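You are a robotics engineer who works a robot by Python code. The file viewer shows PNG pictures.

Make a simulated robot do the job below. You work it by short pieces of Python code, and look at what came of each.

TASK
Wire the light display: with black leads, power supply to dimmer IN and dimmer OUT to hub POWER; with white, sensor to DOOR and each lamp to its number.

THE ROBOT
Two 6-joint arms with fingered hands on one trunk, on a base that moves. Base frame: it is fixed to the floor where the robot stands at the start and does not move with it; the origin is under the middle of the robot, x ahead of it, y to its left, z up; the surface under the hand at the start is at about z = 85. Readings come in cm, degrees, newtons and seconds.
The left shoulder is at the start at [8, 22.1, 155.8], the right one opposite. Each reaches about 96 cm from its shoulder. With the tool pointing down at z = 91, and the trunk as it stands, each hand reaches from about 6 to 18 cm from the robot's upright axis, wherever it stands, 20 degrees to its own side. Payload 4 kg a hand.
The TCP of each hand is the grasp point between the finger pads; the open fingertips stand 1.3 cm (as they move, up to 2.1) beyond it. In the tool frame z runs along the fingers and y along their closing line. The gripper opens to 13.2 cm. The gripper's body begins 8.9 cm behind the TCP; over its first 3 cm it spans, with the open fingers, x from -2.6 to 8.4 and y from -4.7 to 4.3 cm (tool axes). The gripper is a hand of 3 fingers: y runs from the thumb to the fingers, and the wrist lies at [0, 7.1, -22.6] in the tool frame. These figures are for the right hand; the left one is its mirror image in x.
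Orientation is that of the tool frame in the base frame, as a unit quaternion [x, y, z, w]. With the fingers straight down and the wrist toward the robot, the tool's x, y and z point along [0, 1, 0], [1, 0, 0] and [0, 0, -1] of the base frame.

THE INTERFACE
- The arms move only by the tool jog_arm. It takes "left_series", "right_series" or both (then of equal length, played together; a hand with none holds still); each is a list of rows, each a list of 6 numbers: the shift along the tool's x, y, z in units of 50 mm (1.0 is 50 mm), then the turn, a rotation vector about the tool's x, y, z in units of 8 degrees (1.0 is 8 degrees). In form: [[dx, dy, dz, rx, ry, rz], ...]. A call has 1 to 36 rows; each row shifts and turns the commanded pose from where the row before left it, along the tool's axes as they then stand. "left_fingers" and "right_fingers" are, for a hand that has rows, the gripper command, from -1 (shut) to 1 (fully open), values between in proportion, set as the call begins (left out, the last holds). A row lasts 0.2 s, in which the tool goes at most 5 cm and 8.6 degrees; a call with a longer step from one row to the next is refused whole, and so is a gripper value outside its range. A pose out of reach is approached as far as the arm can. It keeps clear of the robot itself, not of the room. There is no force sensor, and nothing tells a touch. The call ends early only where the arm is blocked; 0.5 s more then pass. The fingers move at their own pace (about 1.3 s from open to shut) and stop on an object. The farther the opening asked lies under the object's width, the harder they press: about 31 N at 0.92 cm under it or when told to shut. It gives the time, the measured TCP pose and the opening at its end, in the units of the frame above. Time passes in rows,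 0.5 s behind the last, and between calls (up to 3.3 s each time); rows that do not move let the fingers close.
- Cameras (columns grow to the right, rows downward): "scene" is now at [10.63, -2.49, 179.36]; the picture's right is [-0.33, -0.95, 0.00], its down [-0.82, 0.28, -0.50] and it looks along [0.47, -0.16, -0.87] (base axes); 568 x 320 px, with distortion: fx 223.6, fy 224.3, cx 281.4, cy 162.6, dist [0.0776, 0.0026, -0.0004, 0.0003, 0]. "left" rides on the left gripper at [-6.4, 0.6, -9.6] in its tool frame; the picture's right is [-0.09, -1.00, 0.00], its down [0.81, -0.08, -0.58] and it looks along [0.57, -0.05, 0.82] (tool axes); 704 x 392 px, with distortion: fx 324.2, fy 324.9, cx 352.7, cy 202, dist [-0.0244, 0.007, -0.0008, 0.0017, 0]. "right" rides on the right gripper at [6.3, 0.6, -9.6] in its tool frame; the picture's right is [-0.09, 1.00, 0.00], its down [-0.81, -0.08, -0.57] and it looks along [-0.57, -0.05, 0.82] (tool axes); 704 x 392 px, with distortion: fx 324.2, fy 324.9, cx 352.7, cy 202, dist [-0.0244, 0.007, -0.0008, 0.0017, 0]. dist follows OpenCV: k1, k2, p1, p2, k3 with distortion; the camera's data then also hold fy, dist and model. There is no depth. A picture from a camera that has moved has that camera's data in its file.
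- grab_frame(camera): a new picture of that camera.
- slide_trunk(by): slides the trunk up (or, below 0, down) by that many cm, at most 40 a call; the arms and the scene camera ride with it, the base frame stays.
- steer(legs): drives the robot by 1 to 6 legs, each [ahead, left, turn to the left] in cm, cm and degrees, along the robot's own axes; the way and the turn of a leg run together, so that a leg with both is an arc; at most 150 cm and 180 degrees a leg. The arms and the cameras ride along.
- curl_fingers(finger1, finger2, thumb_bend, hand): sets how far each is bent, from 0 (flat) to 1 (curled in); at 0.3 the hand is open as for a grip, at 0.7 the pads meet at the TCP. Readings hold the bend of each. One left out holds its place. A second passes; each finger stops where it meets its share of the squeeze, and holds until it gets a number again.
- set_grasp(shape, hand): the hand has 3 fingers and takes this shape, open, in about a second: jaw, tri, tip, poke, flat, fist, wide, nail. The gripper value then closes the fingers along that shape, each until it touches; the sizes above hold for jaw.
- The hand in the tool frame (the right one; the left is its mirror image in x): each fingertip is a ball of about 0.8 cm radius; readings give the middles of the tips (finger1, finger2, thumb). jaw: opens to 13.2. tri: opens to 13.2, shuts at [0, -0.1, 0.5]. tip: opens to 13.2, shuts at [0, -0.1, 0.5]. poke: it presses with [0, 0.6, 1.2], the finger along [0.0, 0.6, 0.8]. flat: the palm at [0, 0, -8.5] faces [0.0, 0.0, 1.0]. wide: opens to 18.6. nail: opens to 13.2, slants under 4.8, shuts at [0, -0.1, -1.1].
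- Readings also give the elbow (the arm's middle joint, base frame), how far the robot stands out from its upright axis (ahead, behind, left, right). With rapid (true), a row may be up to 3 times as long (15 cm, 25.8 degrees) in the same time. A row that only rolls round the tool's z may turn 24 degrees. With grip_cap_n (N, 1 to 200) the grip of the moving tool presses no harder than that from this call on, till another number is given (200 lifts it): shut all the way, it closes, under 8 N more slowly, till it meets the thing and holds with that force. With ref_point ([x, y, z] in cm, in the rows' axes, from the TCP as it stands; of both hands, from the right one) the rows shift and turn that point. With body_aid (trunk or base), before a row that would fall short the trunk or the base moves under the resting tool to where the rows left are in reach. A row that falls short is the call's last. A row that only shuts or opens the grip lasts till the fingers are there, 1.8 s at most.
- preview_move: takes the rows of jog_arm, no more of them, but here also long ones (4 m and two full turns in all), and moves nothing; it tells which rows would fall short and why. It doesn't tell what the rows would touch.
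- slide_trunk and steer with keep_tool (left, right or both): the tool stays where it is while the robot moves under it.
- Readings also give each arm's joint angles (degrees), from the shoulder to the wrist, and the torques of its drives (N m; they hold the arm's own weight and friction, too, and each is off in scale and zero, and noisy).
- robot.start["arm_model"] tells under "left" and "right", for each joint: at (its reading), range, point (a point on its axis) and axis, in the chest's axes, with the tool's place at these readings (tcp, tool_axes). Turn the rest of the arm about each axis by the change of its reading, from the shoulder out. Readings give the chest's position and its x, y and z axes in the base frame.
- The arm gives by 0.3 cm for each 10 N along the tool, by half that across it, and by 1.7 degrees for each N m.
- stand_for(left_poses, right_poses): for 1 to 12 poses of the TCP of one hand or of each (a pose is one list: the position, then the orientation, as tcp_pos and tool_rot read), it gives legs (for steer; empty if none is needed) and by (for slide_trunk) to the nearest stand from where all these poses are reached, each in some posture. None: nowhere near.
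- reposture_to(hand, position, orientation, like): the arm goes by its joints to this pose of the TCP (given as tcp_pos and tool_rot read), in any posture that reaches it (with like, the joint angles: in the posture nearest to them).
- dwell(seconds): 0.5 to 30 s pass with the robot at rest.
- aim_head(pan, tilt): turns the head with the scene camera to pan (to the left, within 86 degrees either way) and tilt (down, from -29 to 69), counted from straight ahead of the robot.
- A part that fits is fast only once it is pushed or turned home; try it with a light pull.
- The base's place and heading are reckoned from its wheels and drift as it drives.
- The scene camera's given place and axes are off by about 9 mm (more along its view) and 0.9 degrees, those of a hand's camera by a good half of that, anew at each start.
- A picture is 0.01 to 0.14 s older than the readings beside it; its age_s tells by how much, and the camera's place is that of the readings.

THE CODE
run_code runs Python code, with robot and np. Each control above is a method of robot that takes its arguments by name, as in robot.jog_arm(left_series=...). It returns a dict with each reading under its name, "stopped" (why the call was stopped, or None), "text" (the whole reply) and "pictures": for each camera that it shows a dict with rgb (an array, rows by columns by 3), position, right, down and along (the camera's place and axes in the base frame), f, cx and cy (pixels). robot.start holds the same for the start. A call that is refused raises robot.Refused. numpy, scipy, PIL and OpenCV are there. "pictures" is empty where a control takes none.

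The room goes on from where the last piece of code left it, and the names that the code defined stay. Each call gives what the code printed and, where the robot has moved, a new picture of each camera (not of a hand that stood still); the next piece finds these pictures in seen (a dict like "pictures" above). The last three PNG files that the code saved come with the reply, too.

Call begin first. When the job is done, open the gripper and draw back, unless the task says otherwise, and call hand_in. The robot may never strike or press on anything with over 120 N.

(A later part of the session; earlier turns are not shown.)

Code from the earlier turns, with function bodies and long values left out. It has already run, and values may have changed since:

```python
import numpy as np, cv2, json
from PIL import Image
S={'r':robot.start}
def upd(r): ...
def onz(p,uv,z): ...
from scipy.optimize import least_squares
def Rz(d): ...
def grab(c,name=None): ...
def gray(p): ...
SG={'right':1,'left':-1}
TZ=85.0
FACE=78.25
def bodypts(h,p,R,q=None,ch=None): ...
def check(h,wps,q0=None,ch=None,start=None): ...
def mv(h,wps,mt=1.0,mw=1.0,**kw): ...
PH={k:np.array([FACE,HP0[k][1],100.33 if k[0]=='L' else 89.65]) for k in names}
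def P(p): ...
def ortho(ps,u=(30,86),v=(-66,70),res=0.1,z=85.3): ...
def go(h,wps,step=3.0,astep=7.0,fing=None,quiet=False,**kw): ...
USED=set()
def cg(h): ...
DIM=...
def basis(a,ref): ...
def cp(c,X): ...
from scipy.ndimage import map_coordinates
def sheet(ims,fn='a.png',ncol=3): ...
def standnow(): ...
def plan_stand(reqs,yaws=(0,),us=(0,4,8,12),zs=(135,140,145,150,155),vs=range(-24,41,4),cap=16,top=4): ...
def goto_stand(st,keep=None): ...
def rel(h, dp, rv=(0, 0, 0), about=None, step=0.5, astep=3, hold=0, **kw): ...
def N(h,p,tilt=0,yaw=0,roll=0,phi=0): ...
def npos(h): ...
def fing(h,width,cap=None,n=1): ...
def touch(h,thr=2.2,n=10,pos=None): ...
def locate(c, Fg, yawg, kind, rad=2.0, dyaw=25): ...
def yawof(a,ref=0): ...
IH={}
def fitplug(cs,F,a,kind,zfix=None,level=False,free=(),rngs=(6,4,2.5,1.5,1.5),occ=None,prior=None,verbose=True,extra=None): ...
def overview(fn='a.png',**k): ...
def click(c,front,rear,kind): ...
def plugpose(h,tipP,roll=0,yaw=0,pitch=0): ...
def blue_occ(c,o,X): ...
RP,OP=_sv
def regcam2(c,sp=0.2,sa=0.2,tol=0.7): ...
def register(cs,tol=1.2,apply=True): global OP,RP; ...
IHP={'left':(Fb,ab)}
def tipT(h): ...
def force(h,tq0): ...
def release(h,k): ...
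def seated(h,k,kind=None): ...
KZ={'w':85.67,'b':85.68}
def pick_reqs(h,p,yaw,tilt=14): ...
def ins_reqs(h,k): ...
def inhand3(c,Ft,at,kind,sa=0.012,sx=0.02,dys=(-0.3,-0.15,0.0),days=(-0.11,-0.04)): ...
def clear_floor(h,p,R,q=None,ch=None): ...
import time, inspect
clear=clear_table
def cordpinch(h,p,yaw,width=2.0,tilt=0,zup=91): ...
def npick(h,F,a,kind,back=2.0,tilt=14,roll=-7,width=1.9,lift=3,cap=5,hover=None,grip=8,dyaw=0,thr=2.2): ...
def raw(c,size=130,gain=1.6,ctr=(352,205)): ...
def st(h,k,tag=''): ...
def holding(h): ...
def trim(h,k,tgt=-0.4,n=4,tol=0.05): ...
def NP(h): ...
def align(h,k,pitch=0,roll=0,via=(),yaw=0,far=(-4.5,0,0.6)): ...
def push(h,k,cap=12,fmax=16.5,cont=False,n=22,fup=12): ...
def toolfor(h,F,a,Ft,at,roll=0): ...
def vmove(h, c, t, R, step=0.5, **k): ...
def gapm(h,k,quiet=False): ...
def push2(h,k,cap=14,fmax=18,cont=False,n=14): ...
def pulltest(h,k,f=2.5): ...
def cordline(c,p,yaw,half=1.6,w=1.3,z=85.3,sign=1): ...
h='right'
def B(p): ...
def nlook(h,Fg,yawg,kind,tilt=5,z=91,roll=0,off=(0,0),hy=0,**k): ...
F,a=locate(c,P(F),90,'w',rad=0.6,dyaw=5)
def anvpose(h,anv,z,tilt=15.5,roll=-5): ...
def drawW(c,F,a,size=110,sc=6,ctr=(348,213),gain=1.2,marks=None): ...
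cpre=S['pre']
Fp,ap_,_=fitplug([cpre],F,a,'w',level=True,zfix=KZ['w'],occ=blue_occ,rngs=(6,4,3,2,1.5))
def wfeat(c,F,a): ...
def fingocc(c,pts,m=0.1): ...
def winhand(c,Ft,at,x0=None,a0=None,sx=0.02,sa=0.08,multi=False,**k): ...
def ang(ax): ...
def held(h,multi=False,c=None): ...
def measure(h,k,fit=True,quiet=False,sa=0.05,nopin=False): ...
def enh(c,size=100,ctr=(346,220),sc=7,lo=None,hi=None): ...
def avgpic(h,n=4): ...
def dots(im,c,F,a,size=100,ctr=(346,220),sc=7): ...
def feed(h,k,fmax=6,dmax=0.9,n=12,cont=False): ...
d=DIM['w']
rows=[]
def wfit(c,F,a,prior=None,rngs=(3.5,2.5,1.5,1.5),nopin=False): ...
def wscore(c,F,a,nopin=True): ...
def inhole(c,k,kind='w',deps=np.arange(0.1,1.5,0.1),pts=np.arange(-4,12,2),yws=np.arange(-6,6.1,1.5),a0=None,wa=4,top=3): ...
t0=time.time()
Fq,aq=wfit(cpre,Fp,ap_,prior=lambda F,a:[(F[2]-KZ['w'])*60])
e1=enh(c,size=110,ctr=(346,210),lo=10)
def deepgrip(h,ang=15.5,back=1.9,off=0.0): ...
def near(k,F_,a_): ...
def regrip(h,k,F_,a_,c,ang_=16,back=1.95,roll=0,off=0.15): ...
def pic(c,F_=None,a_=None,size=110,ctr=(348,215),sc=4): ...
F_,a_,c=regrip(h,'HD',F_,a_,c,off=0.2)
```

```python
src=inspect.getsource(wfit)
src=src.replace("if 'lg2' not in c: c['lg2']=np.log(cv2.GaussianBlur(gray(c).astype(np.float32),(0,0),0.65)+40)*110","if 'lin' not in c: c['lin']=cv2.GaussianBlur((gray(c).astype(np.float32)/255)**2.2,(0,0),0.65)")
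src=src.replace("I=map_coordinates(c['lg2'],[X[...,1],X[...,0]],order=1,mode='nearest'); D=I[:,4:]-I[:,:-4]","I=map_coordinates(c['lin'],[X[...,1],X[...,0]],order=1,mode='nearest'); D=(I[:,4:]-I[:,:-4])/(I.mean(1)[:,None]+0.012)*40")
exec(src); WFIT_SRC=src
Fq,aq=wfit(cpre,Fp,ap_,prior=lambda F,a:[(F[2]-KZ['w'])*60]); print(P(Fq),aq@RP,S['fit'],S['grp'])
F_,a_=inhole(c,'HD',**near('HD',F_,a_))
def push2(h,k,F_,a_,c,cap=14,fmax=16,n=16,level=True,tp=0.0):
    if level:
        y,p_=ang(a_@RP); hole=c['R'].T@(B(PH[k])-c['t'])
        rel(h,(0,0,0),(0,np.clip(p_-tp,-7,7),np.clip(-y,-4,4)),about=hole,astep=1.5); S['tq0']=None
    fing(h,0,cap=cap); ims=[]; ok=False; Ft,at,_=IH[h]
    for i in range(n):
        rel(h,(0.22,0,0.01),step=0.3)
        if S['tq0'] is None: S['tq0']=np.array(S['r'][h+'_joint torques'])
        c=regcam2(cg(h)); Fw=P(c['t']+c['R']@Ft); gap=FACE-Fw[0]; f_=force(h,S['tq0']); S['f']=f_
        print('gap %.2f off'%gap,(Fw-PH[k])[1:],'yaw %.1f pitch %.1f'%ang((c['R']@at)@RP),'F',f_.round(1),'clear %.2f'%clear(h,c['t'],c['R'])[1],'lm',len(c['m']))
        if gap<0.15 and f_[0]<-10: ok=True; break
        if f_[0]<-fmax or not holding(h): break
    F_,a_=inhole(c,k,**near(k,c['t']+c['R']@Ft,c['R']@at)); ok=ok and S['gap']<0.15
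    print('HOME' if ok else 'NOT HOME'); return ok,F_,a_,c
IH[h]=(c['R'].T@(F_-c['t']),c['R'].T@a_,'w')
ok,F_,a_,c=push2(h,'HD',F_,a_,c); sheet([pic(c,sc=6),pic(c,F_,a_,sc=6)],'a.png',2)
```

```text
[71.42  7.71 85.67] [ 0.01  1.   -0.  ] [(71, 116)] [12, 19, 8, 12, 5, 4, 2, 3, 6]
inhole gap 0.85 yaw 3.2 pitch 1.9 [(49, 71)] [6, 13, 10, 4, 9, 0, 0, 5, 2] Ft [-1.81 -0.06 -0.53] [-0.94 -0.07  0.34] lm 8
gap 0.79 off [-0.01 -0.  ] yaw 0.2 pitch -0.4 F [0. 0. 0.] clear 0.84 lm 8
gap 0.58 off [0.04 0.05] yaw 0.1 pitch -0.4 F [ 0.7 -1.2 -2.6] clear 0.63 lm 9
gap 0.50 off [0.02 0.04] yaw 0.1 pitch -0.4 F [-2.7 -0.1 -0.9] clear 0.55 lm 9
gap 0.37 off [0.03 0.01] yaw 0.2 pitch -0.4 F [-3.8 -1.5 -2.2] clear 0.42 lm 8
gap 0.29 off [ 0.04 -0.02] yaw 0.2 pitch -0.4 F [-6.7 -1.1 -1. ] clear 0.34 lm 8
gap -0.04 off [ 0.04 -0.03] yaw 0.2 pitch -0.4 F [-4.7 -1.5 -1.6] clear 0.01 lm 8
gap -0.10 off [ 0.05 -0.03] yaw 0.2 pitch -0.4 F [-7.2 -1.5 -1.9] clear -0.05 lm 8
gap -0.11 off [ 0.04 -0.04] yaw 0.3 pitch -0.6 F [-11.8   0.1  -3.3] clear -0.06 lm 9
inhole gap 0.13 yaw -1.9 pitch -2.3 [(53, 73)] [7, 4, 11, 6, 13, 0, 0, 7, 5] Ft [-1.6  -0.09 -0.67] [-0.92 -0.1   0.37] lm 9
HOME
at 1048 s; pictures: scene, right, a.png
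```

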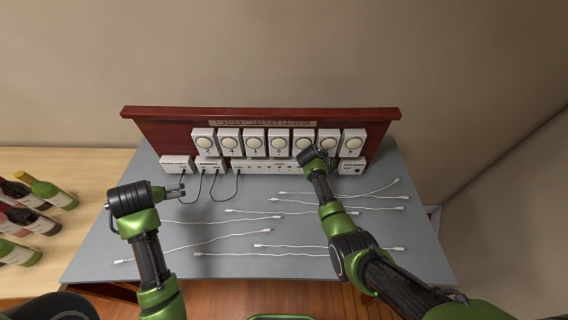

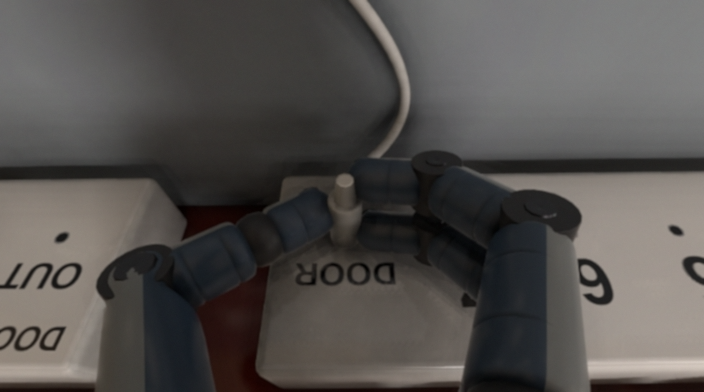

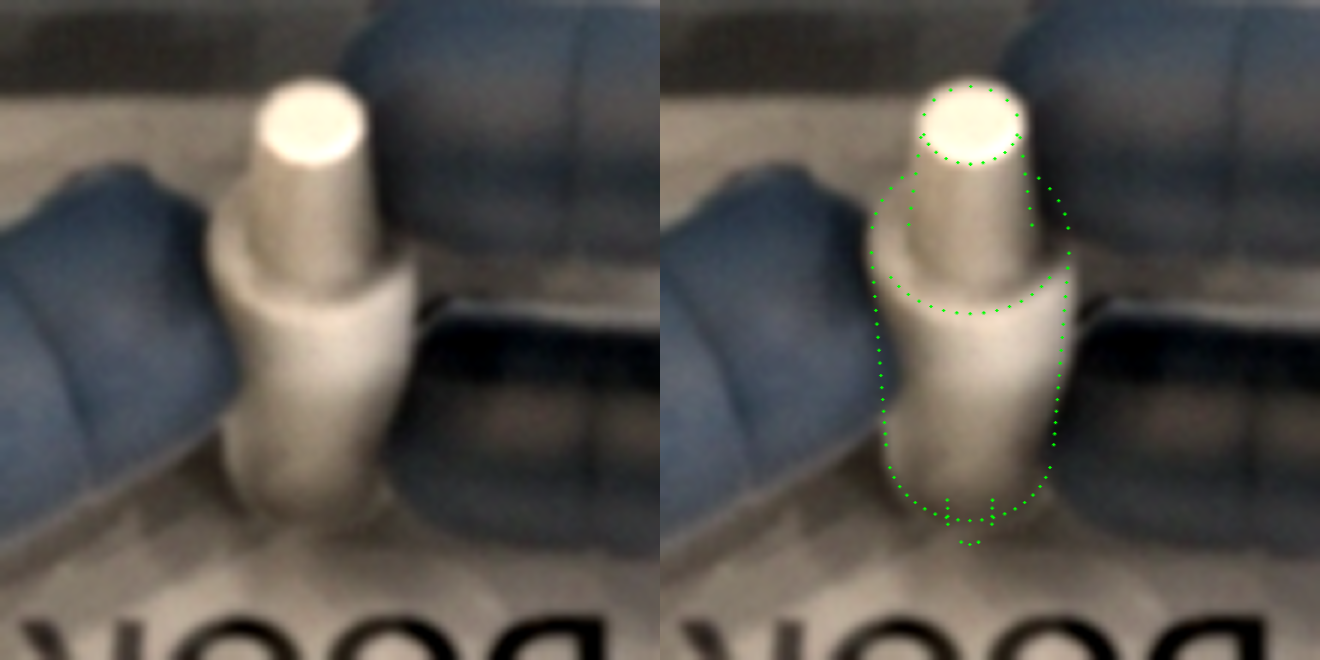

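```python
def pulltest(h,k,f=2.5):
    Ft,at,_=IH[h]
    for i in range(8):
        rel(h,(-0.45 if S['f'][0]<-8 else -0.18,0,0)); c=regcam2(cg(h)); gap=FACE-P(c['t']+c['R']@Ft)[0]; S['f']=force(h,S['tq0'])
        if S['f'][0]>f or gap>0.25: break
    print('pull: gap %.2f'%gap,'F',S['f'].round(1)); return gap<0.2 and S['f'][0]>f
def release(h,k,w=1.8):
    rel(h,(max(-0.55,S['f'][0]*0.04),0,0)); fing(h,w); c=regcam2(cg(h)); F_,a_=inhole(c,k,deps=(1.1,1.2,1.3,1.4),pts=(-2,0,2),yws=(-1.5,0,1.5),wa=30); ims=[pic(c,F_,a_)]
    rel(h,(-0.7,0,2.2),step=0.7); USED.add(k); c=regcam2(cg(h)); F_,a_=inhole(c,k,deps=(1.1,1.2,1.3,1.4),pts=(-2,0,2),yws=(-1.5,0,1.5),wa=30)
    ce=cp(c,F_-a_*1.5)[0].astype(int); ims.append(pic(c,F_,a_,ctr=tuple(ce))); rel(h,(-4,0,2),step=1.5); return ims
print(pulltest(h,'HD')); rel(h,(0.45,0,0)); S['f']=force(h,S['tq0']); print(S['f'])
ims=release(h,'HD'); sheet(ims,'a.png',2)
```

```text
pull: gap -0.05 F [ 3.6 -2.4 -4.1]
True
[-4.22 -1.7  -4.78]
inhole gap -0.02 yaw 0.6 pitch -0.6 [(62, 97)] [8, 9, 11, 5, 18, 0, 0, 6, 5] Ft [-1.64 -0.   -0.45] [-0.94 -0.06  0.35] lm 7
inhole gap -0.02 yaw 0.4 pitch -0.4 [(52, 93)] [5, 15, 10, 5, 3, 0, 0, 7, 7] Ft [-1.35 -0.04  1.84] [-0.94 -0.06  0.35] lm 9
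at 1054 s; pictures: scene, right, a.png
```

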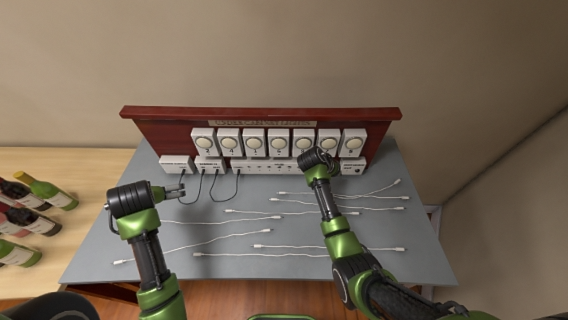

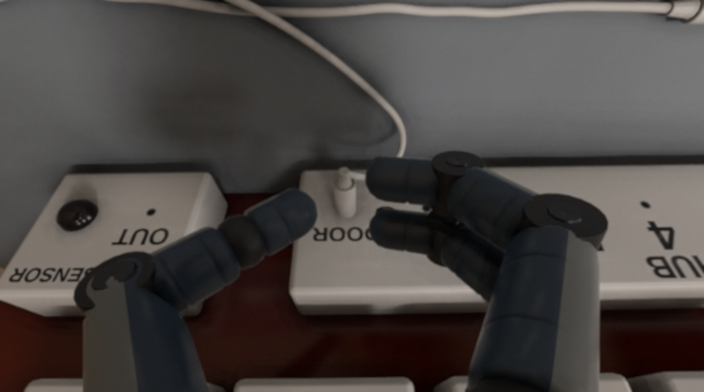

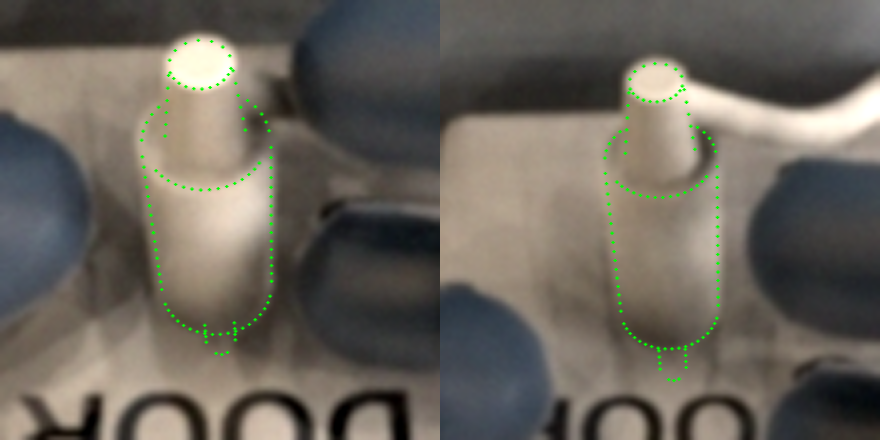

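```python
rel(h,(-6,0,7),step=2.5)
def ov(u=(34,90),v=(-64,60),res=0.08,fn='a.png'): overview(fn,u=u,v=v,res=res)
mv(h,[N(h,(62,-48,101),25,-10)],quiet=True); c=cg(h)
Image.fromarray(ortho(c,u=(55,92),v=(-64,-15),res=0.05)).save('a.png')
```

```text
at 1058 s; pictures: scene, right, a.png
```

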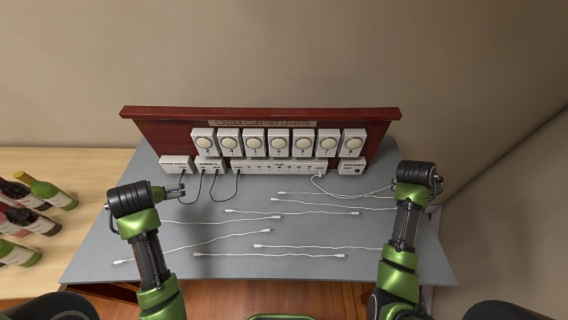

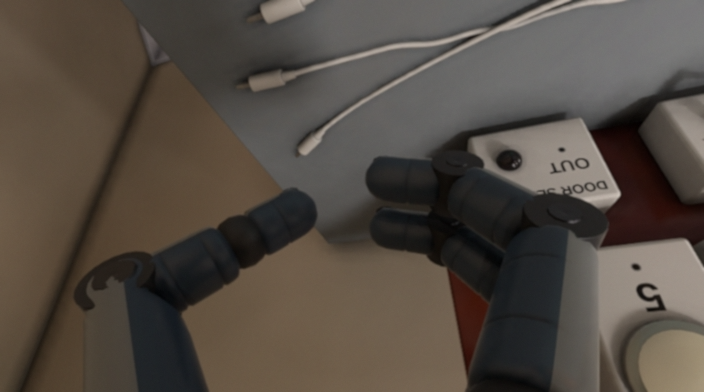

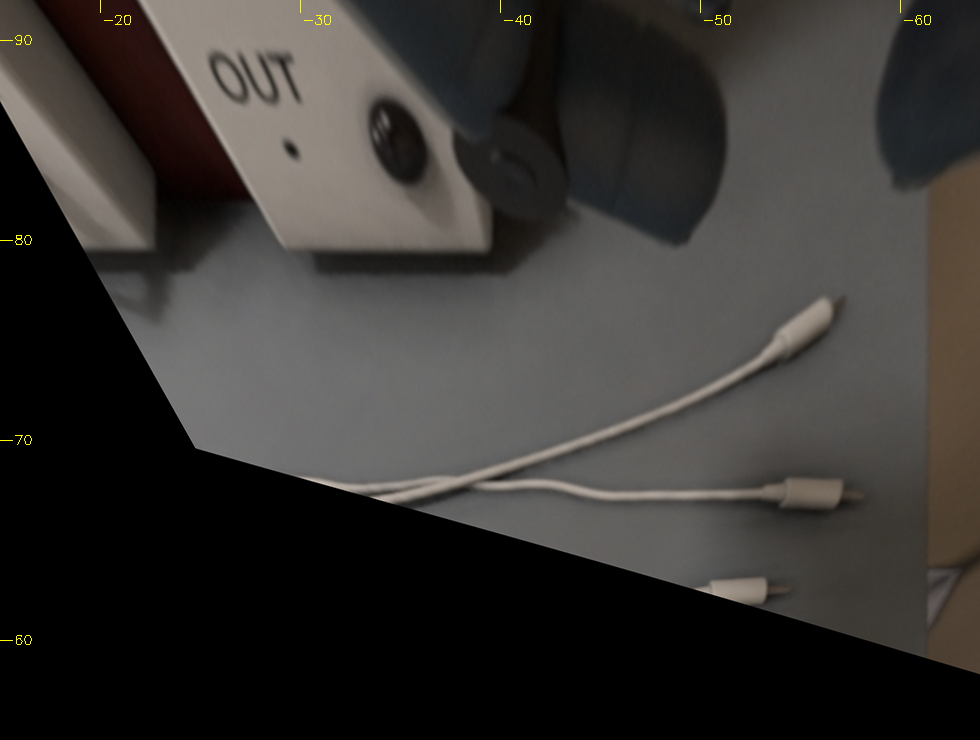

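```python
def clear(h,p,R,q=None,ch=None):
    X,r=bodypts(h,p,R,q,ch); X=P(X)
    dt=np.where(X[:,0]+r>35,X[:,2]-r-TZ,99); wall=np.where((X[:,2]+r>104)&(X[:,2]-r<111)&(X[:,1]+r>-35)&(X[:,1]-r<29.5),76.8,FACE); wall=np.where(X[:,1]+r<-39,np.where(X[:,1]+r<-48,90,80.4),wall); wall=np.where(X[:,2]-r>119,88,wall)
    dw=wall-X[:,0]-r
    return dt.min(),dw.min()
clear_table=clear
reqs=[(h,N(h,(75,-54.7,86),12,-52,-6)),(h,N(h,(75,-54.7,91),10,-52,-6))]+ins_reqs(h,'S')
stn=plan_stand(reqs,us=(8,10,12),zs=(140,145,150),vs=range(-22,0,4))
```

```text
now [  7.92  -4.24 144.96  -0.21] -50 [(14, (12, -2, 140, 0)), (13, (12, -10, 145, 0)), (13, (10, -14, 145, 0)), (12, (10, -6, 140, 0))]
at 1058 s; pictures: none, as the robot has not moved
```

```python
goto_stand((11,-11,144,0)); 
try: register([cg('left')],tol=1.5)
except Exception as ex: print(ex)
def wloc(c,F,a):
    F,a=wfit(c,F,a,prior=lambda F,a:[(F[2]-KZ['w'])*60,a[2]*100],rngs=(2.5,1.5)); return F,a
F,a,c=nlook(h,(76.2,-56.2),-52,'w',tilt=12,roll=-6,rad=1.5,dyaw=15)
F,a=wloc(c,F,a); print(P(F),yawof(a),S['fit'])
sheet([pic(c,F,a,ctr=tuple(cp(c,F-a)[0].astype(int)),size=90,sc=5)],'a.png',1)
```

```text
stand [ 10.77 -10.77 144.92  -0.21] [57.1, 29.0, 44.4, 50.7]
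register n [44] d [-0.13  0.16 -0.02 -0.21] rms 1.72
Traceback (most recent call last):
  File "code199", line 6, in <module>
    F,a,c=nlook(h,(76.2,-56.2),-52,'w',tilt=12,roll=-6,rad=1.5,dyaw=15)
          ~~~~~^^^^^^^^^^^^^^^^^^^^^^^^^^^^^^^^^^^^^^^^^^^^^^^^^^^^^^^^
  File "code179", line 4, in nlook
    mv(h,[(w[0]+[0,0,max(4,min(8,p0[2]-w[0][2]))],w[1]),w] if np.linalg.norm(p0[:2]-w[0][:2])>6 else [w],fing=-1+2.3/6.6,quiet=True,grip_cap_n=30,mw=0.5); c=cg(h); F,a=locate(c,Fg,yawg,kind,**k)
    ~~^^^^^^^^^^^^^^^^^^^^^^^^^^^^^^^^^^^^^^^^^^^^^^^^^^^^^^^^^^^^^^^^^^^^^^^^^^^^^^^^^^^^^^^^^^^^^^^^^^^^^^^^^^^^^^^^^^^^^^^^^^^^^^^^^^^^^^^^^^^^^^^^^^^
  File "code24", line 32, in mv
    if c['margin']<1 or c['err']>0.1 or c['jump']>35 or c['table']<mt or c['wall']<mw: raise RuntimeError('path check failed %s'%c)
                                                                                       ^^^^^^^^^^^^^^^^^^^^^^^^^^^^^^^^^^^^^^^^^^^^
RuntimeError: path check failed {'margin': 2.5, 'jump': 8.1, 'err': 0.0, 'minq6': 92, 'table': 5.09, 'wall': -1.68, 'q': array([  14.5,   36.5,    0. ,   51.9,  -33.5, -101.3,  -50.6])}
at 1060 s; pictures: scene, right, left
```

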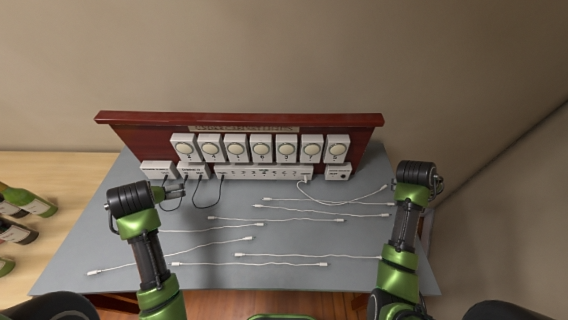

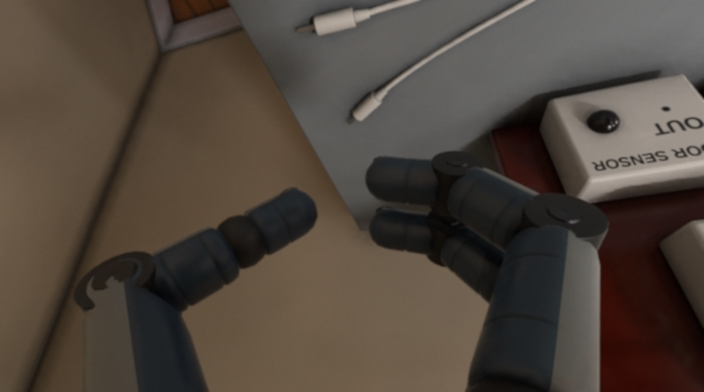

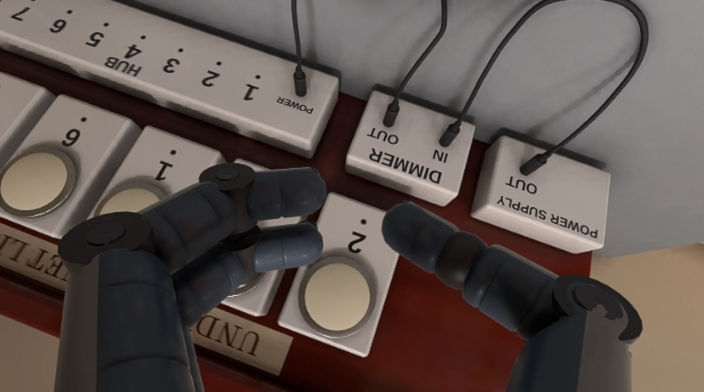

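```python
c=cg(h); print('board corner',P(onz(c,(492,130),85.1)[0]),'table corner',P(onz(c,(357,229),85.1)[0]))
ps=grab('scene'); Image.fromarray(ps['rgb'][100:200,320:440]).resize((960,800),Image.LANCZOS).save('a.png')
for px in [(384,126),(383,114),(96,112),(95,122)]: print(px,P(onz(ps,px,118)[0]),P(onz(ps,px,116)[0]))
```

```text
board corner [ 82.87 -43.74  85.1 ] table corner [101.18 -62.23  85.1 ]
(384, 126) [ 77.91 -44.91 118.  ] [ 80.06 -46.22 116.  ]
(383, 114) [ 83.86 -46.18 118.  ] [ 86.24 -47.53 116.  ]
(96, 112) [ 84.    50.64 118.  ] [ 86.39  53.03 116.  ]
(95, 122) [ 79.15  48.66 118.  ] [ 81.35  50.97 116.  ]
at 1060 s; pictures: a.png
```

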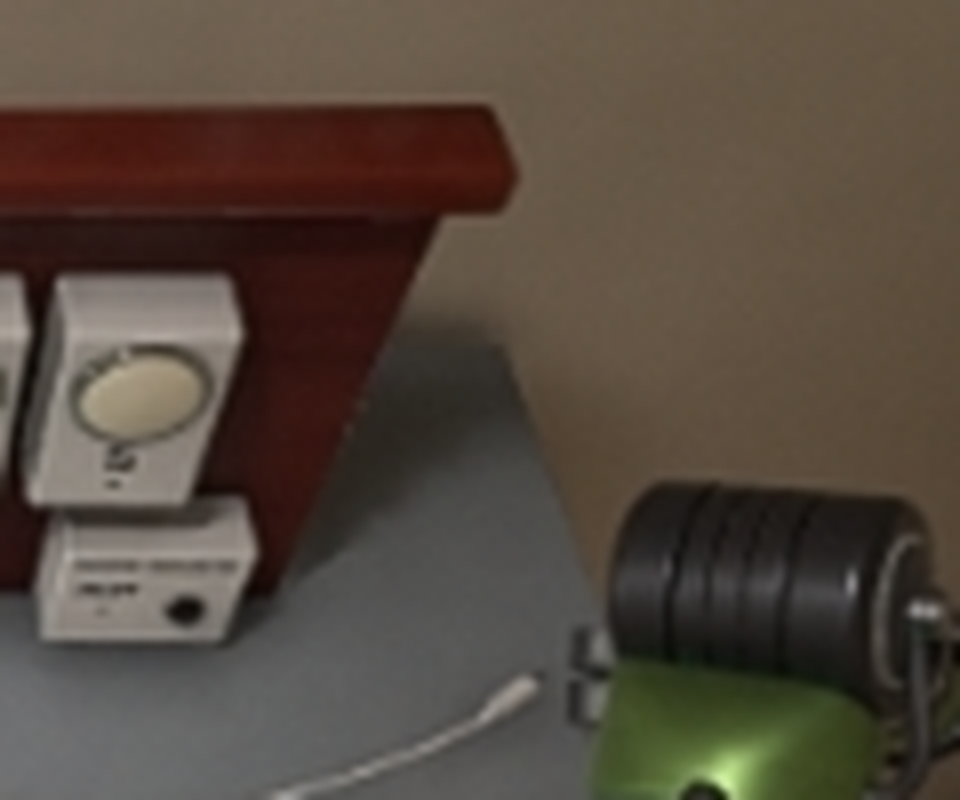

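```python
BOX=[((82.8,-43.7,80),(86,48,116)),((80,-46.3,116),(86,51,118.2)),((FACE,-39.5,87),(83,47,96)),((FACE,-35.5,97.3),(83,30,113.5)),((100,-200,0),(110,200,250))]+[((76.7,PH['L%d'%i][1]-3.0,104.4),(79,PH['L%d'%i][1]+3.0,110.6)) for i in range(1,8)]
BLO=np.array([b[0] for b in BOX]);BHI=np.array([b[1] for b in BOX])
def clear(h,p,R,q=None,ch=None):
    X,r=bodypts(h,p,R,q,ch); X=P(X)
    dt=np.where(X[:,0]+r>35,X[:,2]-r-TZ,99)
    D=np.maximum(BLO[None]-X[:,None],X[:,None]-BHI[None]); sd=np.linalg.norm(np.maximum(D,0),axis=2)+np.minimum(D.max(2),0)
    dw=sd.min(1)-r; S['lim']=int(dw.argmin())
    return dt.min(),dw.min()
clear_table=clear
for t in (10,12,14,16,18): print(t,[(k,round(clear(h,*N(h,(76.35,PH[k][1],PH[k][2]+0.3),t,5,0))[1],2),S['lim']) for k in ('S','H7','H6','L5','L3')])
w=N(h,np.array([76.2,-56.2,91])-2*Rz(-52)[:,0],12,-52,-6)
print(check(h,[(w[0]+[0,0,3],w[1]),w,(w[0]-[0,0,5],w[1])]))
```

```text
10 [('S', np.float64(-1.18), 8), ('H7', np.float64(-1.28), 8), ('H6', np.float64(-1.28), 8), ('L5', np.float64(-1.44), 10), ('L3', np.float64(-1.44), 10)]
12 [('S', np.float64(-0.74), 5), ('H7', np.float64(-0.85), 5), ('H6', np.float64(-0.85), 5), ('L5', np.float64(-1.1), 10), ('L3', np.float64(-1.1), 10)]
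14 [('S', np.float64(-0.5), 5), ('H7', np.float64(-0.5), 5), ('H6', np.float64(-0.5), 5), ('L5', np.float64(-0.77), 10), ('L3', np.float64(-0.77), 10)]
16 [('S', np.float64(-0.14), 5), ('H7', np.float64(-0.14), 5), ('H6', np.float64(-0.14), 5), ('L5', np.float64(-0.43), 10), ('L3', np.float64(-0.43), 10)]
18 [('S', np.float64(0.08), 14), ('H7', np.float64(0.08), 14), ('H6', np.float64(0.08), 14), ('L5', np.float64(-0.11), 10), ('L3', np.float64(-0.11), 10)]
{'margin': 9.2, 'jump': 10.1, 'err': 0.0, 'minq6': 91, 'table': 0.09, 'wall': -1.68, 'q': array([ 14.5,  39.8,   0. ,  37.5, -32.8, -92. , -44.5])}
at 1060 s; pictures: none, as the robot has not moved
```

```python
for yw_ in (-52,-42,-35):
  for z in (94,91,88,86):
    w=N(h,np.array([76.2,-56.2,z])-2*Rz(-52)[:,0],12,yw_,-6); cl=clear(h,*w); X,r_=bodypts(h,*w); print(yw_,z,np.round(cl,2),S['lim'],P(X[S['lim']]))
```

```text
-52 94 [ 8.09 -1.68] 8 [ 76.08 -48.09 115.64]
-52 91 [ 5.09 -0.54] 8 [ 76.08 -48.09 112.64]
-52 88 [2.09 1.68] 8 [ 76.08 -48.09 109.64]
-52 86 [0.09 2.02] 8 [ 76.08 -48.09 107.64]
-42 94 [ 8.09 -0.65] 8 [ 74.93 -47.99 115.64]
-42 91 [5.09 0.31] 8 [ 74.93 -47.99 112.64]
-42 88 [2.09 2.3 ] 8 [ 74.93 -47.99 109.64]
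-42 86 [0.09 2.96] 8 [ 74.93 -47.99 107.64]
-35 94 [8.09 0.14] 8 [ 74.12 -48.04 115.64]
-35 91 [5.09 0.99] 8 [ 74.12 -48.04 112.64]
-35 88 [2.09 2.83] 8 [ 74.12 -48.04 109.64]
-35 86 [0.09 3.7 ] 8 [ 74.12 -48.04 107.64]
at 1060 s; pictures: none, as the robot has not moved
```

```python
def npick(h,F,a,back=1.95,tilt=12,roll=-5,width=1.9,lift=2.5,cap=5,grip=8,dyaw=0,thr=2.5,zh=88.3):
    yaw=yawof(a,30*SG[h])+dyaw; g=P(F-a*back)
    mv(h,[N(h,(g[0],g[1],zh),tilt,yaw,roll)],mt=0,fing=-1+width/6.6,quiet=True,mw=0.3,grip_cap_n=30)
    c=cg(h); F2,a2,_=fitplug([c],F,a,'w',level=True,zfix=KZ['w'],occ=blue_occ,rngs=(6,4,3,2,1.5),verbose=False); F2,a2=wloc(c,F2,a2)
    if S['fit'][0][0]>35 and np.linalg.norm(F2-F)<1.0: F=F+(F2-F)*(0.7 if np.linalg.norm(F2-F)<0.3 else 1); a=a2; g=P(F-a*back)
    else: print('near fit poor',S['fit'],(F2-F)@RP)
    e=g-P(c['t']+c['R']@NP(h)); rel(h,(e[0],e[1],86.5+0.016*tilt-npos(h)[2]),step=0.7)
    c=cg(h); F2,a2=wloc(c,F,a)
    if S['fit'][0][0]>35 and np.linalg.norm(F2-F)<0.5: F,a=F2,a2; g=P(F-a*back)
    e=g-P(c['t']+c['R']@NP(h))
    if np.hypot(e[0],e[1])>0.1: rel(h,(e[0]*0.8,e[1]*0.8,0))
    tq0=touch(h,pos=npos,thr=thr); c=S['pre']=cg(h); F2,a2=wloc(c,F,a)
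    if S['fit'][0][0]>35 and np.linalg.norm(F2-F)<0.5: F,a=F2,a2
    Fp,ap_=c['R'].T@(F-c['t']),c['R'].T@a
    fing(h,0,cap=cap); S['closed']=cg(h)
    rel(h,(0,0,lift),step=0.8); fing(h,0,cap=grip); c=cg(h)
    if not holding(h): print('pre',Fp,ap_,'PICK FAILED'); return [pic(S['pre']),pic(S['closed']),pic(c)]
    x0=Fp.copy(); x0[1]=-0.12; a0=np.array([ap_[0],-0.1,ap_[2]]); a0/=np.linalg.norm(a0)
    Ft,at,Fw,aw=winhand(c,x0,a0,multi=True); IH[h]=(Ft,at,'w'); IHP[h]=(Ft,at); print('pre',Fp,ap_,'lifted',Ft,at,S['fit'],S['grp'],S['r'][h+'_fingertips'])
    return [pic(S['pre']),pic(S['closed']),pic(c,Fw,aw)]
mv(h,[N(h,(70,-53,93),12,-25,-3),N(h,(73.5,-53.5,90.3),12,-42,-6)],fing=-1+2.3/6.6,grip_cap_n=30,quiet=True,mw=0.5)
c=cg(h); F,a=locate(c,(76.2,-56.2),-52,'w',rad=1.5,dyaw=15)
ims=npick(h,F,a,tilt=12,roll=-6,dyaw=5,lift=1.8); sheet(ims,'a.png',3)
```

```text
fit inliers [(70, 92)] bias [0.23] 
located [ 76.28 -56.04  85.67] yaw -53.4 score 0.24
touch 2 [ 75.05 -54.45  86.22] 2.9
pre [-1.74 -0.27 -0.2 ] [-0.98 -0.09  0.19] lifted [-1.75 -0.2  -0.33] [-0.97 -0.08  0.21] [(59, 69)] [8, 14, 9, 4, 6, 6, 3, 4, 5] [[1.18, 1.0, -1.08], [-1.13, 1.02, -1.06], [-0.01, -0.98, -1.18]]
at 1070 s; pictures: scene, right, a.png
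```

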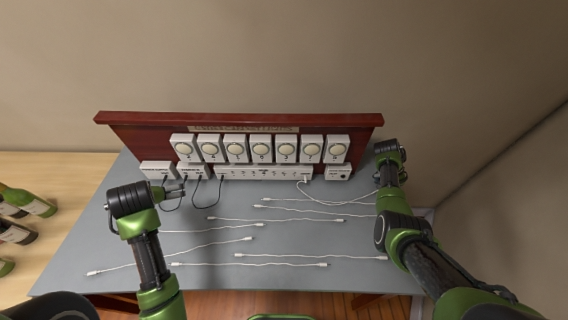

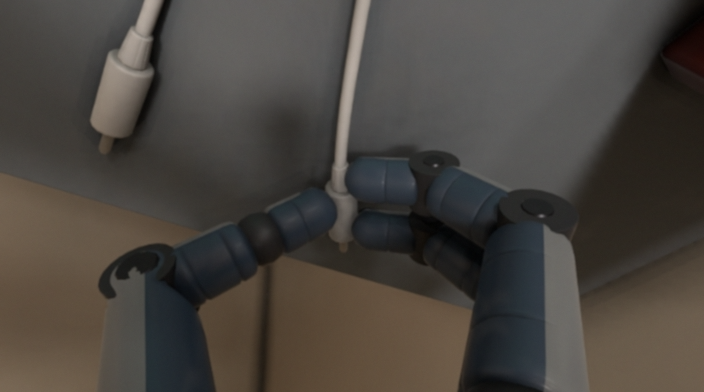

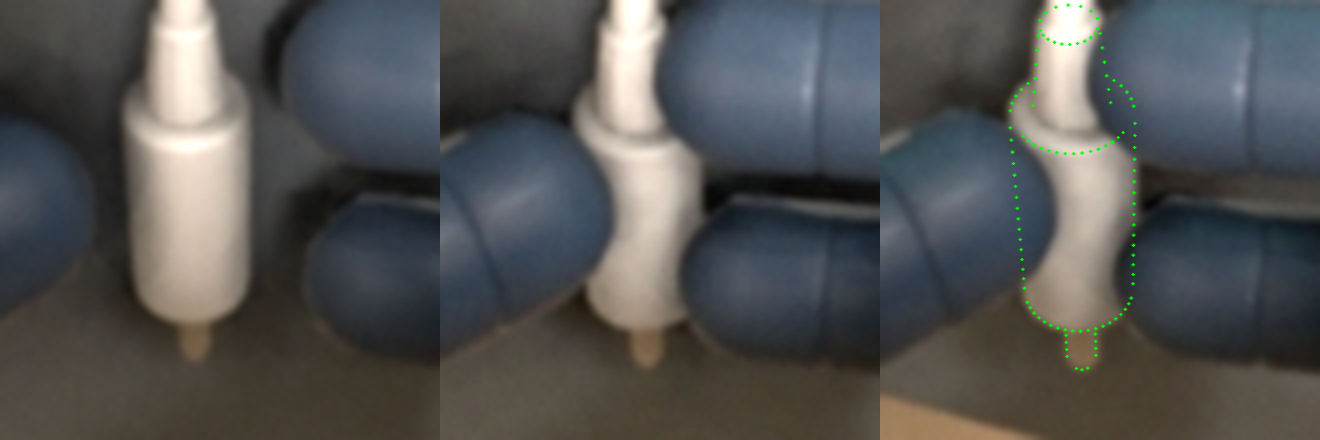

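```python
def approach(h,k,via=(),pitch=1.0,roll=0,far=(-4.5,0,0.6)):
    w=list(via)+[plugpose(h,PH[k]+far,roll,0,pitch),plugpose(h,PH[k]+[-1.8,0,0.2],roll,0,pitch)]
    mv(h,w,step=1.0,astep=3,mw=0.2,quiet=True)
    if not holding(h): raise RuntimeError('plug lost')
    e,ax,im,c,ih=measure(h,k,nopin=True); IH[h]=ih+('w',)
    if len(c['m'])<1: raise RuntimeError('no landmarks')
    y,p_=ang(ax); rel(h,(-0.7-e[0],-e[1],0.48-e[2]),(0,np.clip(p_-pitch,-3,3),np.clip(-y,-4,4)),about=tipT(h),step=0.4)
    e,ax,im,c,ih=measure(h,k); IH[h]=ih+('w',); Ft,at=ih; S['e']=e
    return [pic(c,size=110,ctr=(348,215),sc=5),pic(c,c['t']+c['R']@Ft,c['R']@at,size=110,ctr=(348,215),sc=5)]
via=[N(h,(68,-52,89),12,-35,-4),N(h,(62,-45,90.5),12,-15,-2),N(h,(64,-36,91),12,0,0)]
ims=approach(h,'S',via); sheet(ims,'a.png',2)
```

```text
Traceback (most recent call last):
  File "code204", line 11, in <module>
    ims=approach(h,'S',via); sheet(ims,'a.png',2)
  File "code204", line 4, in approach
    if not holding(h): raise RuntimeError('plug lost')
                       ^^^^^^^^^^^^^^^^^^^^^^^^^^^^^^^
RuntimeError: plug lost
at 1078 s; pictures: scene, right
```

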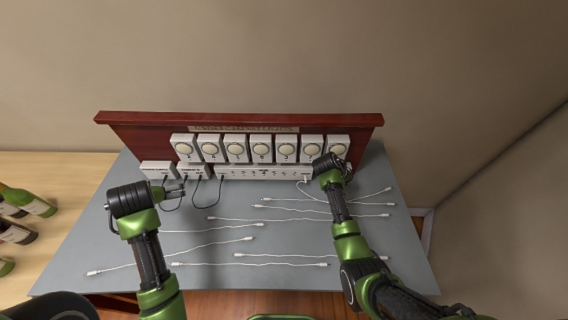

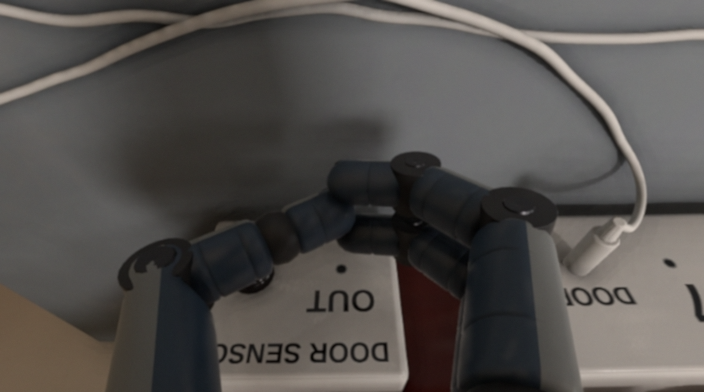

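```python
rel(h,(-5,0,3),step=2); mv(h,[N(h,(66,-52,95),12,-30,0)],fing=-1+2.3/6.6,grip_cap_n=30,quiet=True); c=cg(h)
```

```text
at 1081 s; pictures: scene, right
```

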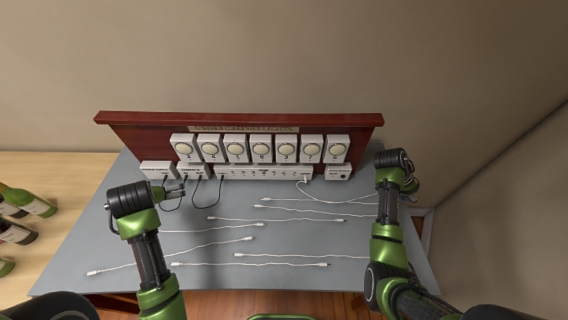

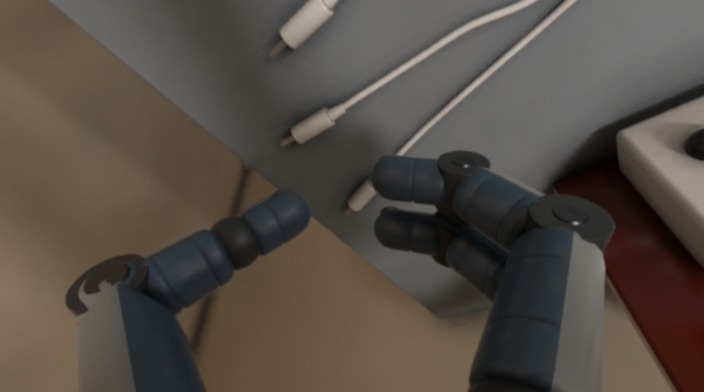

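```python
F,a=click(c,(353,204),(372,186),'w'); yw=yawof(a); g=P(F-a*1.95)
for dy in (0,8,15): print(dy,check(h,[N(h,(g[0]-2,g[1],90.5),7,yw+dy+10,-2),N(h,(g[0],g[1],88.3),7,yw+dy,-2),N(h,(g[0],g[1],86),7,yw+dy,-2)]))
```

```text
fit inliers [(38, 60)] bias [0.12] 
located [ 75.   -57.62  85.67] yaw -66.2 score 0.20
0 {'margin': -6.8, 'jump': 23.1, 'err': 1.59, 'minq6': 95, 'table': 0.16, 'wall': 0.74, 'q': array([ 16.4,  51.5,   0. ,  16. , -27.6, -94.5, -32.8])}
8 {'margin': -14.9, 'jump': 22.1, 'err': 0.35, 'minq6': 87, 'table': 0.16, 'wall': 1.0, 'q': array([ 16. ,  55.4,   0. ,   7.1, -31.2, -86.6, -36.4])}
15 {'margin': 0.9, 'jump': 13.2, 'err': 0.0, 'minq6': 90, 'table': 0.16, 'wall': 1.19, 'q': array([ 15.8,  47.5,   0. ,  22.9, -33.8, -90.2, -46. ])}
at 1081 s; pictures: none, as the robot has not moved
```

```python
reqs=[(h,N(h,(g[0],g[1],86),7,yw+8,-2)),(h,N(h,(g[0],g[1],88.5),7,yw+8,-2)),(h,N(h,(g[0]-3,g[1]+1,90),7,yw+20,-2))]+ins_reqs(h,'S')
stn=plan_stand(reqs,us=(10,12),zs=(136,139,142,145),vs=range(-22,2,3))
```

```text
now [ 11.23 -11.16 144.92  -0.01] -50 [(9, (12, -4, 139, 0)), (9, (12, -1, 136, 0)), (8, (12, -10, 142, 0)), (7, (12, -16, 145, 0))]
at 1081 s; pictures: none, as the robot has not moved
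```

```python
def sep(h):
    t=np.array(S['r'][h+'_fingertips']); return (t[0,1]+t[1,1])/2-t[2,1]
upd(robot.slide_trunk(by=-3.5,keep_tool='right')); print(standnow(),npos('left'))
mv(h,[N(h,(g[0]-2,g[1]+0.5,90.3),7,yw+18,-2)],quiet=True,mw=0.5)
c=cg(h); F,a=locate(c,P(F),yw,'w',rad=0.8,dyaw=10)
ims=npick(h,F,a,tilt=7,roll=-1.5,dyaw=8,lift=1.5,thr=3.5); sheet(ims,'a.png',3); print(sep(h))
```

```text
[ 11.21 -11.27 141.57  -0.01] [ 60.81  24.99 101.87]
fit inliers [(56, 94)] bias [0.18] 
located [ 75.19 -57.59  85.67] yaw -66.4 score 0.19
touch 7 [ 74.22 -55.79  86.05] 3.9
pre [-1.86 -0.22 -0.48] [-0.98 -0.14  0.13] lifted [-1.83 -0.33 -0.45] [-0.99 -0.12  0.12] [(65, 80)] [7, 17, 11, 5, 8, 7, 3, 2, 5] [[1.23, 1.12, -1.13], [-1.27, 1.06, -1.06], [-0.04, -1.19, -1.24]]
2.2800000000000002
at 1093 s; pictures: scene, right, left, a.png
```

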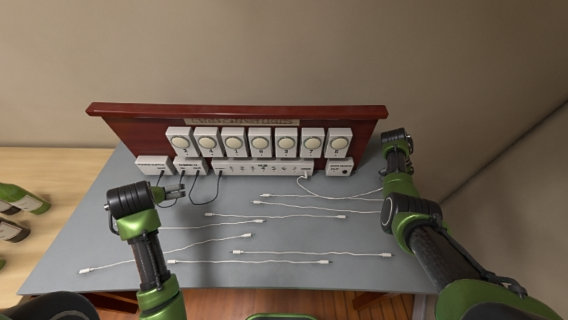

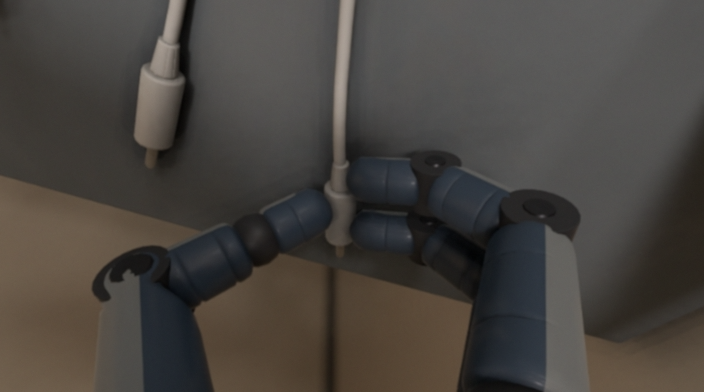

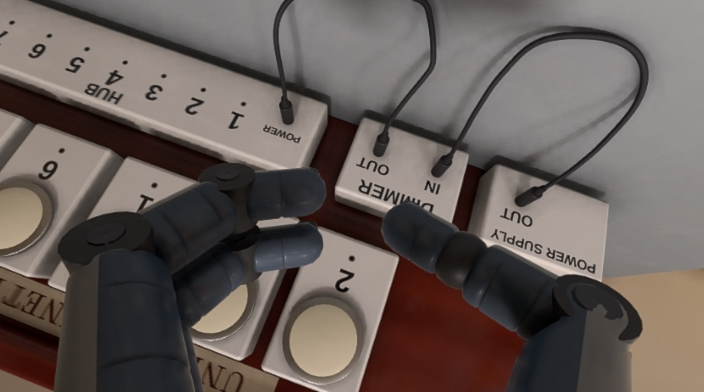

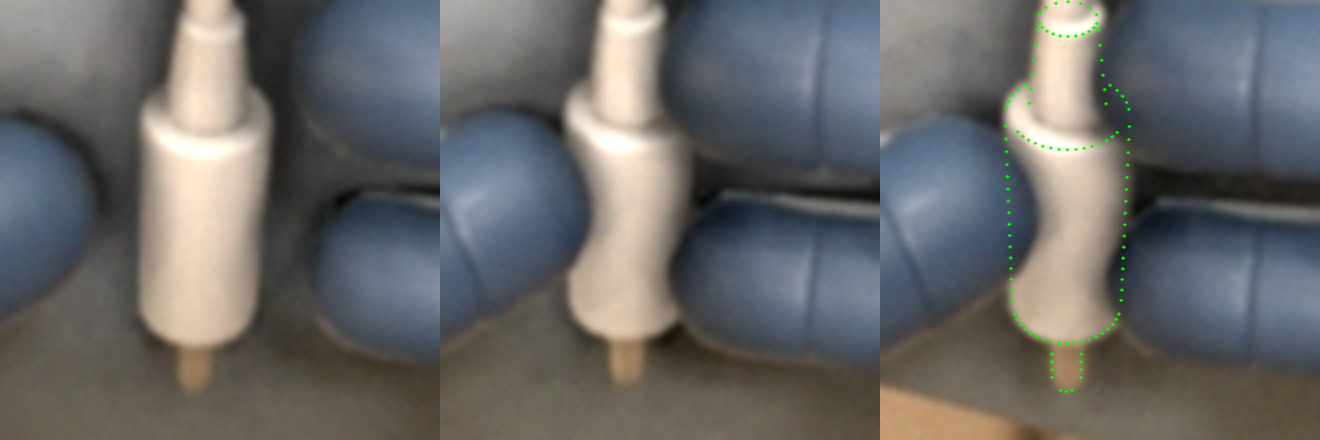

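```python
def carry(h,wps,step=1.2,mw=0.2):
    c=check(h,wps)
    if c['margin']<1 or c['err']>0.1 or c['jump']>35 or c['table']<0.5 or c['wall']<mw: raise RuntimeError('path check failed %s'%c)
    s=[]
    for w in wps:
        go(h,[w],step=step,astep=3,quiet=True); s.append(round(float(sep(h)),2))
        if not holding(h): print(s); raise RuntimeError('plug lost')
    print('sep',s)
def approach(h,k,via=(),pitch=5.0,roll=0,far=(-4.5,0,0.6)):
    carry(h,list(via)+[plugpose(h,PH[k]+far,roll,0,pitch),plugpose(h,PH[k]+[-1.8,0,0.2],roll,0,pitch)])
    e,ax,im,c,ih=measure(h,k,nopin=True); IH[h]=ih+('w',)
    if len(c['m'])<1: raise RuntimeError('no landmarks')
    y,p_=ang(ax); rel(h,(-0.7-e[0],-e[1],0.55-e[2]),(0,np.clip(p_-pitch,-3,3),np.clip(-y,-4,4)),about=tipT(h),step=0.4)
    e,ax,im,c,ih=measure(h,k); IH[h]=ih+('w',); Ft,at=ih; S['e']=e; print('clear %.2f'%clear(h,c['t'],c['R'])[1],S['lim'])
    return [pic(c,size=120,ctr=(348,215),sc=5),pic(c,c['t']+c['R']@Ft,c['R']@at,size=120,ctr=(348,215),sc=5)]
via=[N(h,(69,-53,89),8,-40,-2),N(h,(63,-46,90.5),10,-15,-1),N(h,(65,-37,91),12,0,0)]
ims=approach(h,'S',via); sheet(ims,'a.png',2)
```

```text
sep [2.23, 2.23, 2.23, 2.23, 2.23]
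tip-hole [-1.93  0.37  0.3 ] yaw 1.3 pitch 3.6 Ft [-1.83 -0.27 -0.39] [-0.98 -0.09  0.15] [(39, 60)] [6, 16, 9, 1, 6, 0, 0, 1, 0] lm 11 rms 0.09
tip-hole [-0.64 -0.01  0.44] yaw 0.3 pitch 4.5 Ft [-1.82 -0.26 -0.36] [-0.98 -0.09  0.16] [(45, 71)] [5, 15, 9, 0, 5, 5, 3, 3, 0] lm 10 rms 0.05
clear 1.22 7
at 1103 s; pictures: scene, right, a.png
```

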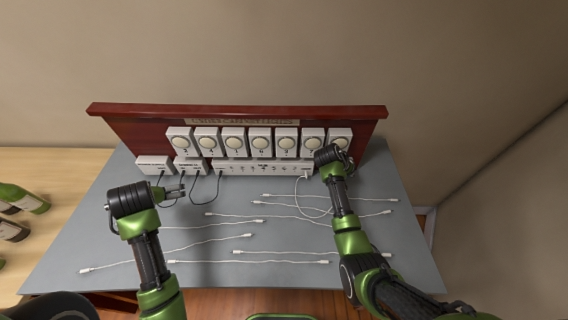

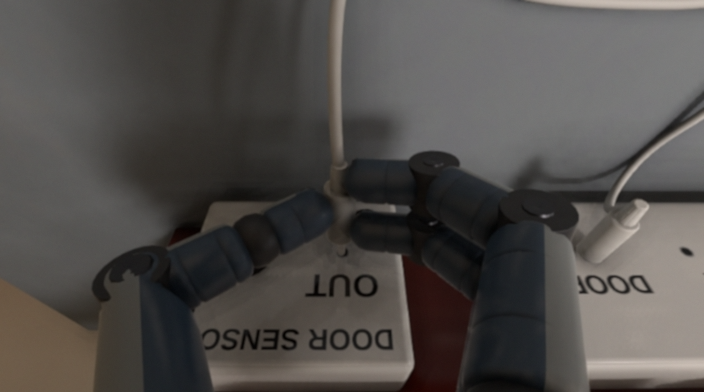

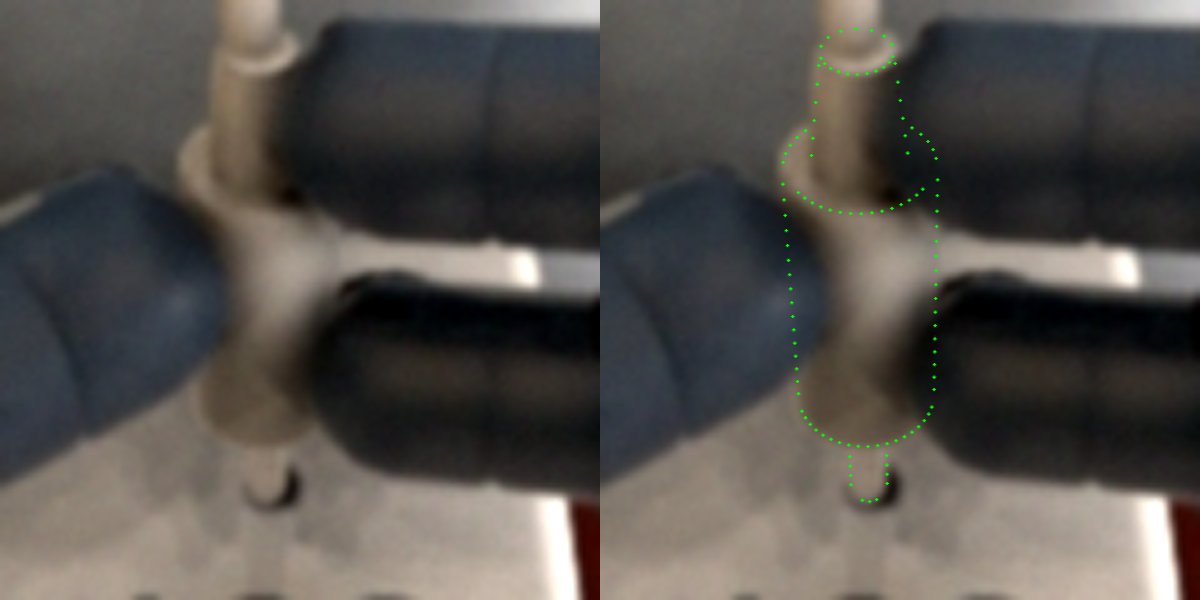

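```python
IHP[h]=IH[h][:2]
rel(h,(-0.15,0,0),(0,1.2,0),about=tipT(h))
ims=feed(h,'S',fmax=5.5,dmax=0.75); sheet(ims[-4:],'a.png',4)
```

```text
e [-0.21  0.07 -0.04] F [0. 0. 0.] yaw 0.3 pitch 3.4 clear 0.91 lm 10
e [-0.01  0.   -0.01] F [ 0.2  0.1 -0.4] yaw 0.3 pitch 3.6 clear 0.75 lm 10
e [0.21 0.04 0.01] F [-0.3  0.1 -0.2] yaw 0.4 pitch 3.7 clear 0.53 lm 10
e [0.35 0.06 0.04] F [-1.9 -0.4 -0.7] yaw 0.3 pitch 3.6 clear 0.39 lm 10
e [0.47 0.09 0.07] F [-3.1 -0.5 -0.8] yaw 0.3 pitch 3.6 clear 0.27 lm 10
e [0.68 0.05 0.04] F [-3.1 -0.2 -0.6] yaw 0.3 pitch 3.7 clear 0.07 lm 10
e [0.78 0.07 0.02] F [-6.4 -0.3  0.5] yaw 0.3 pitch 3.6 clear -0.04 lm 10
at 1109 s; pictures: scene, right, a.png
```

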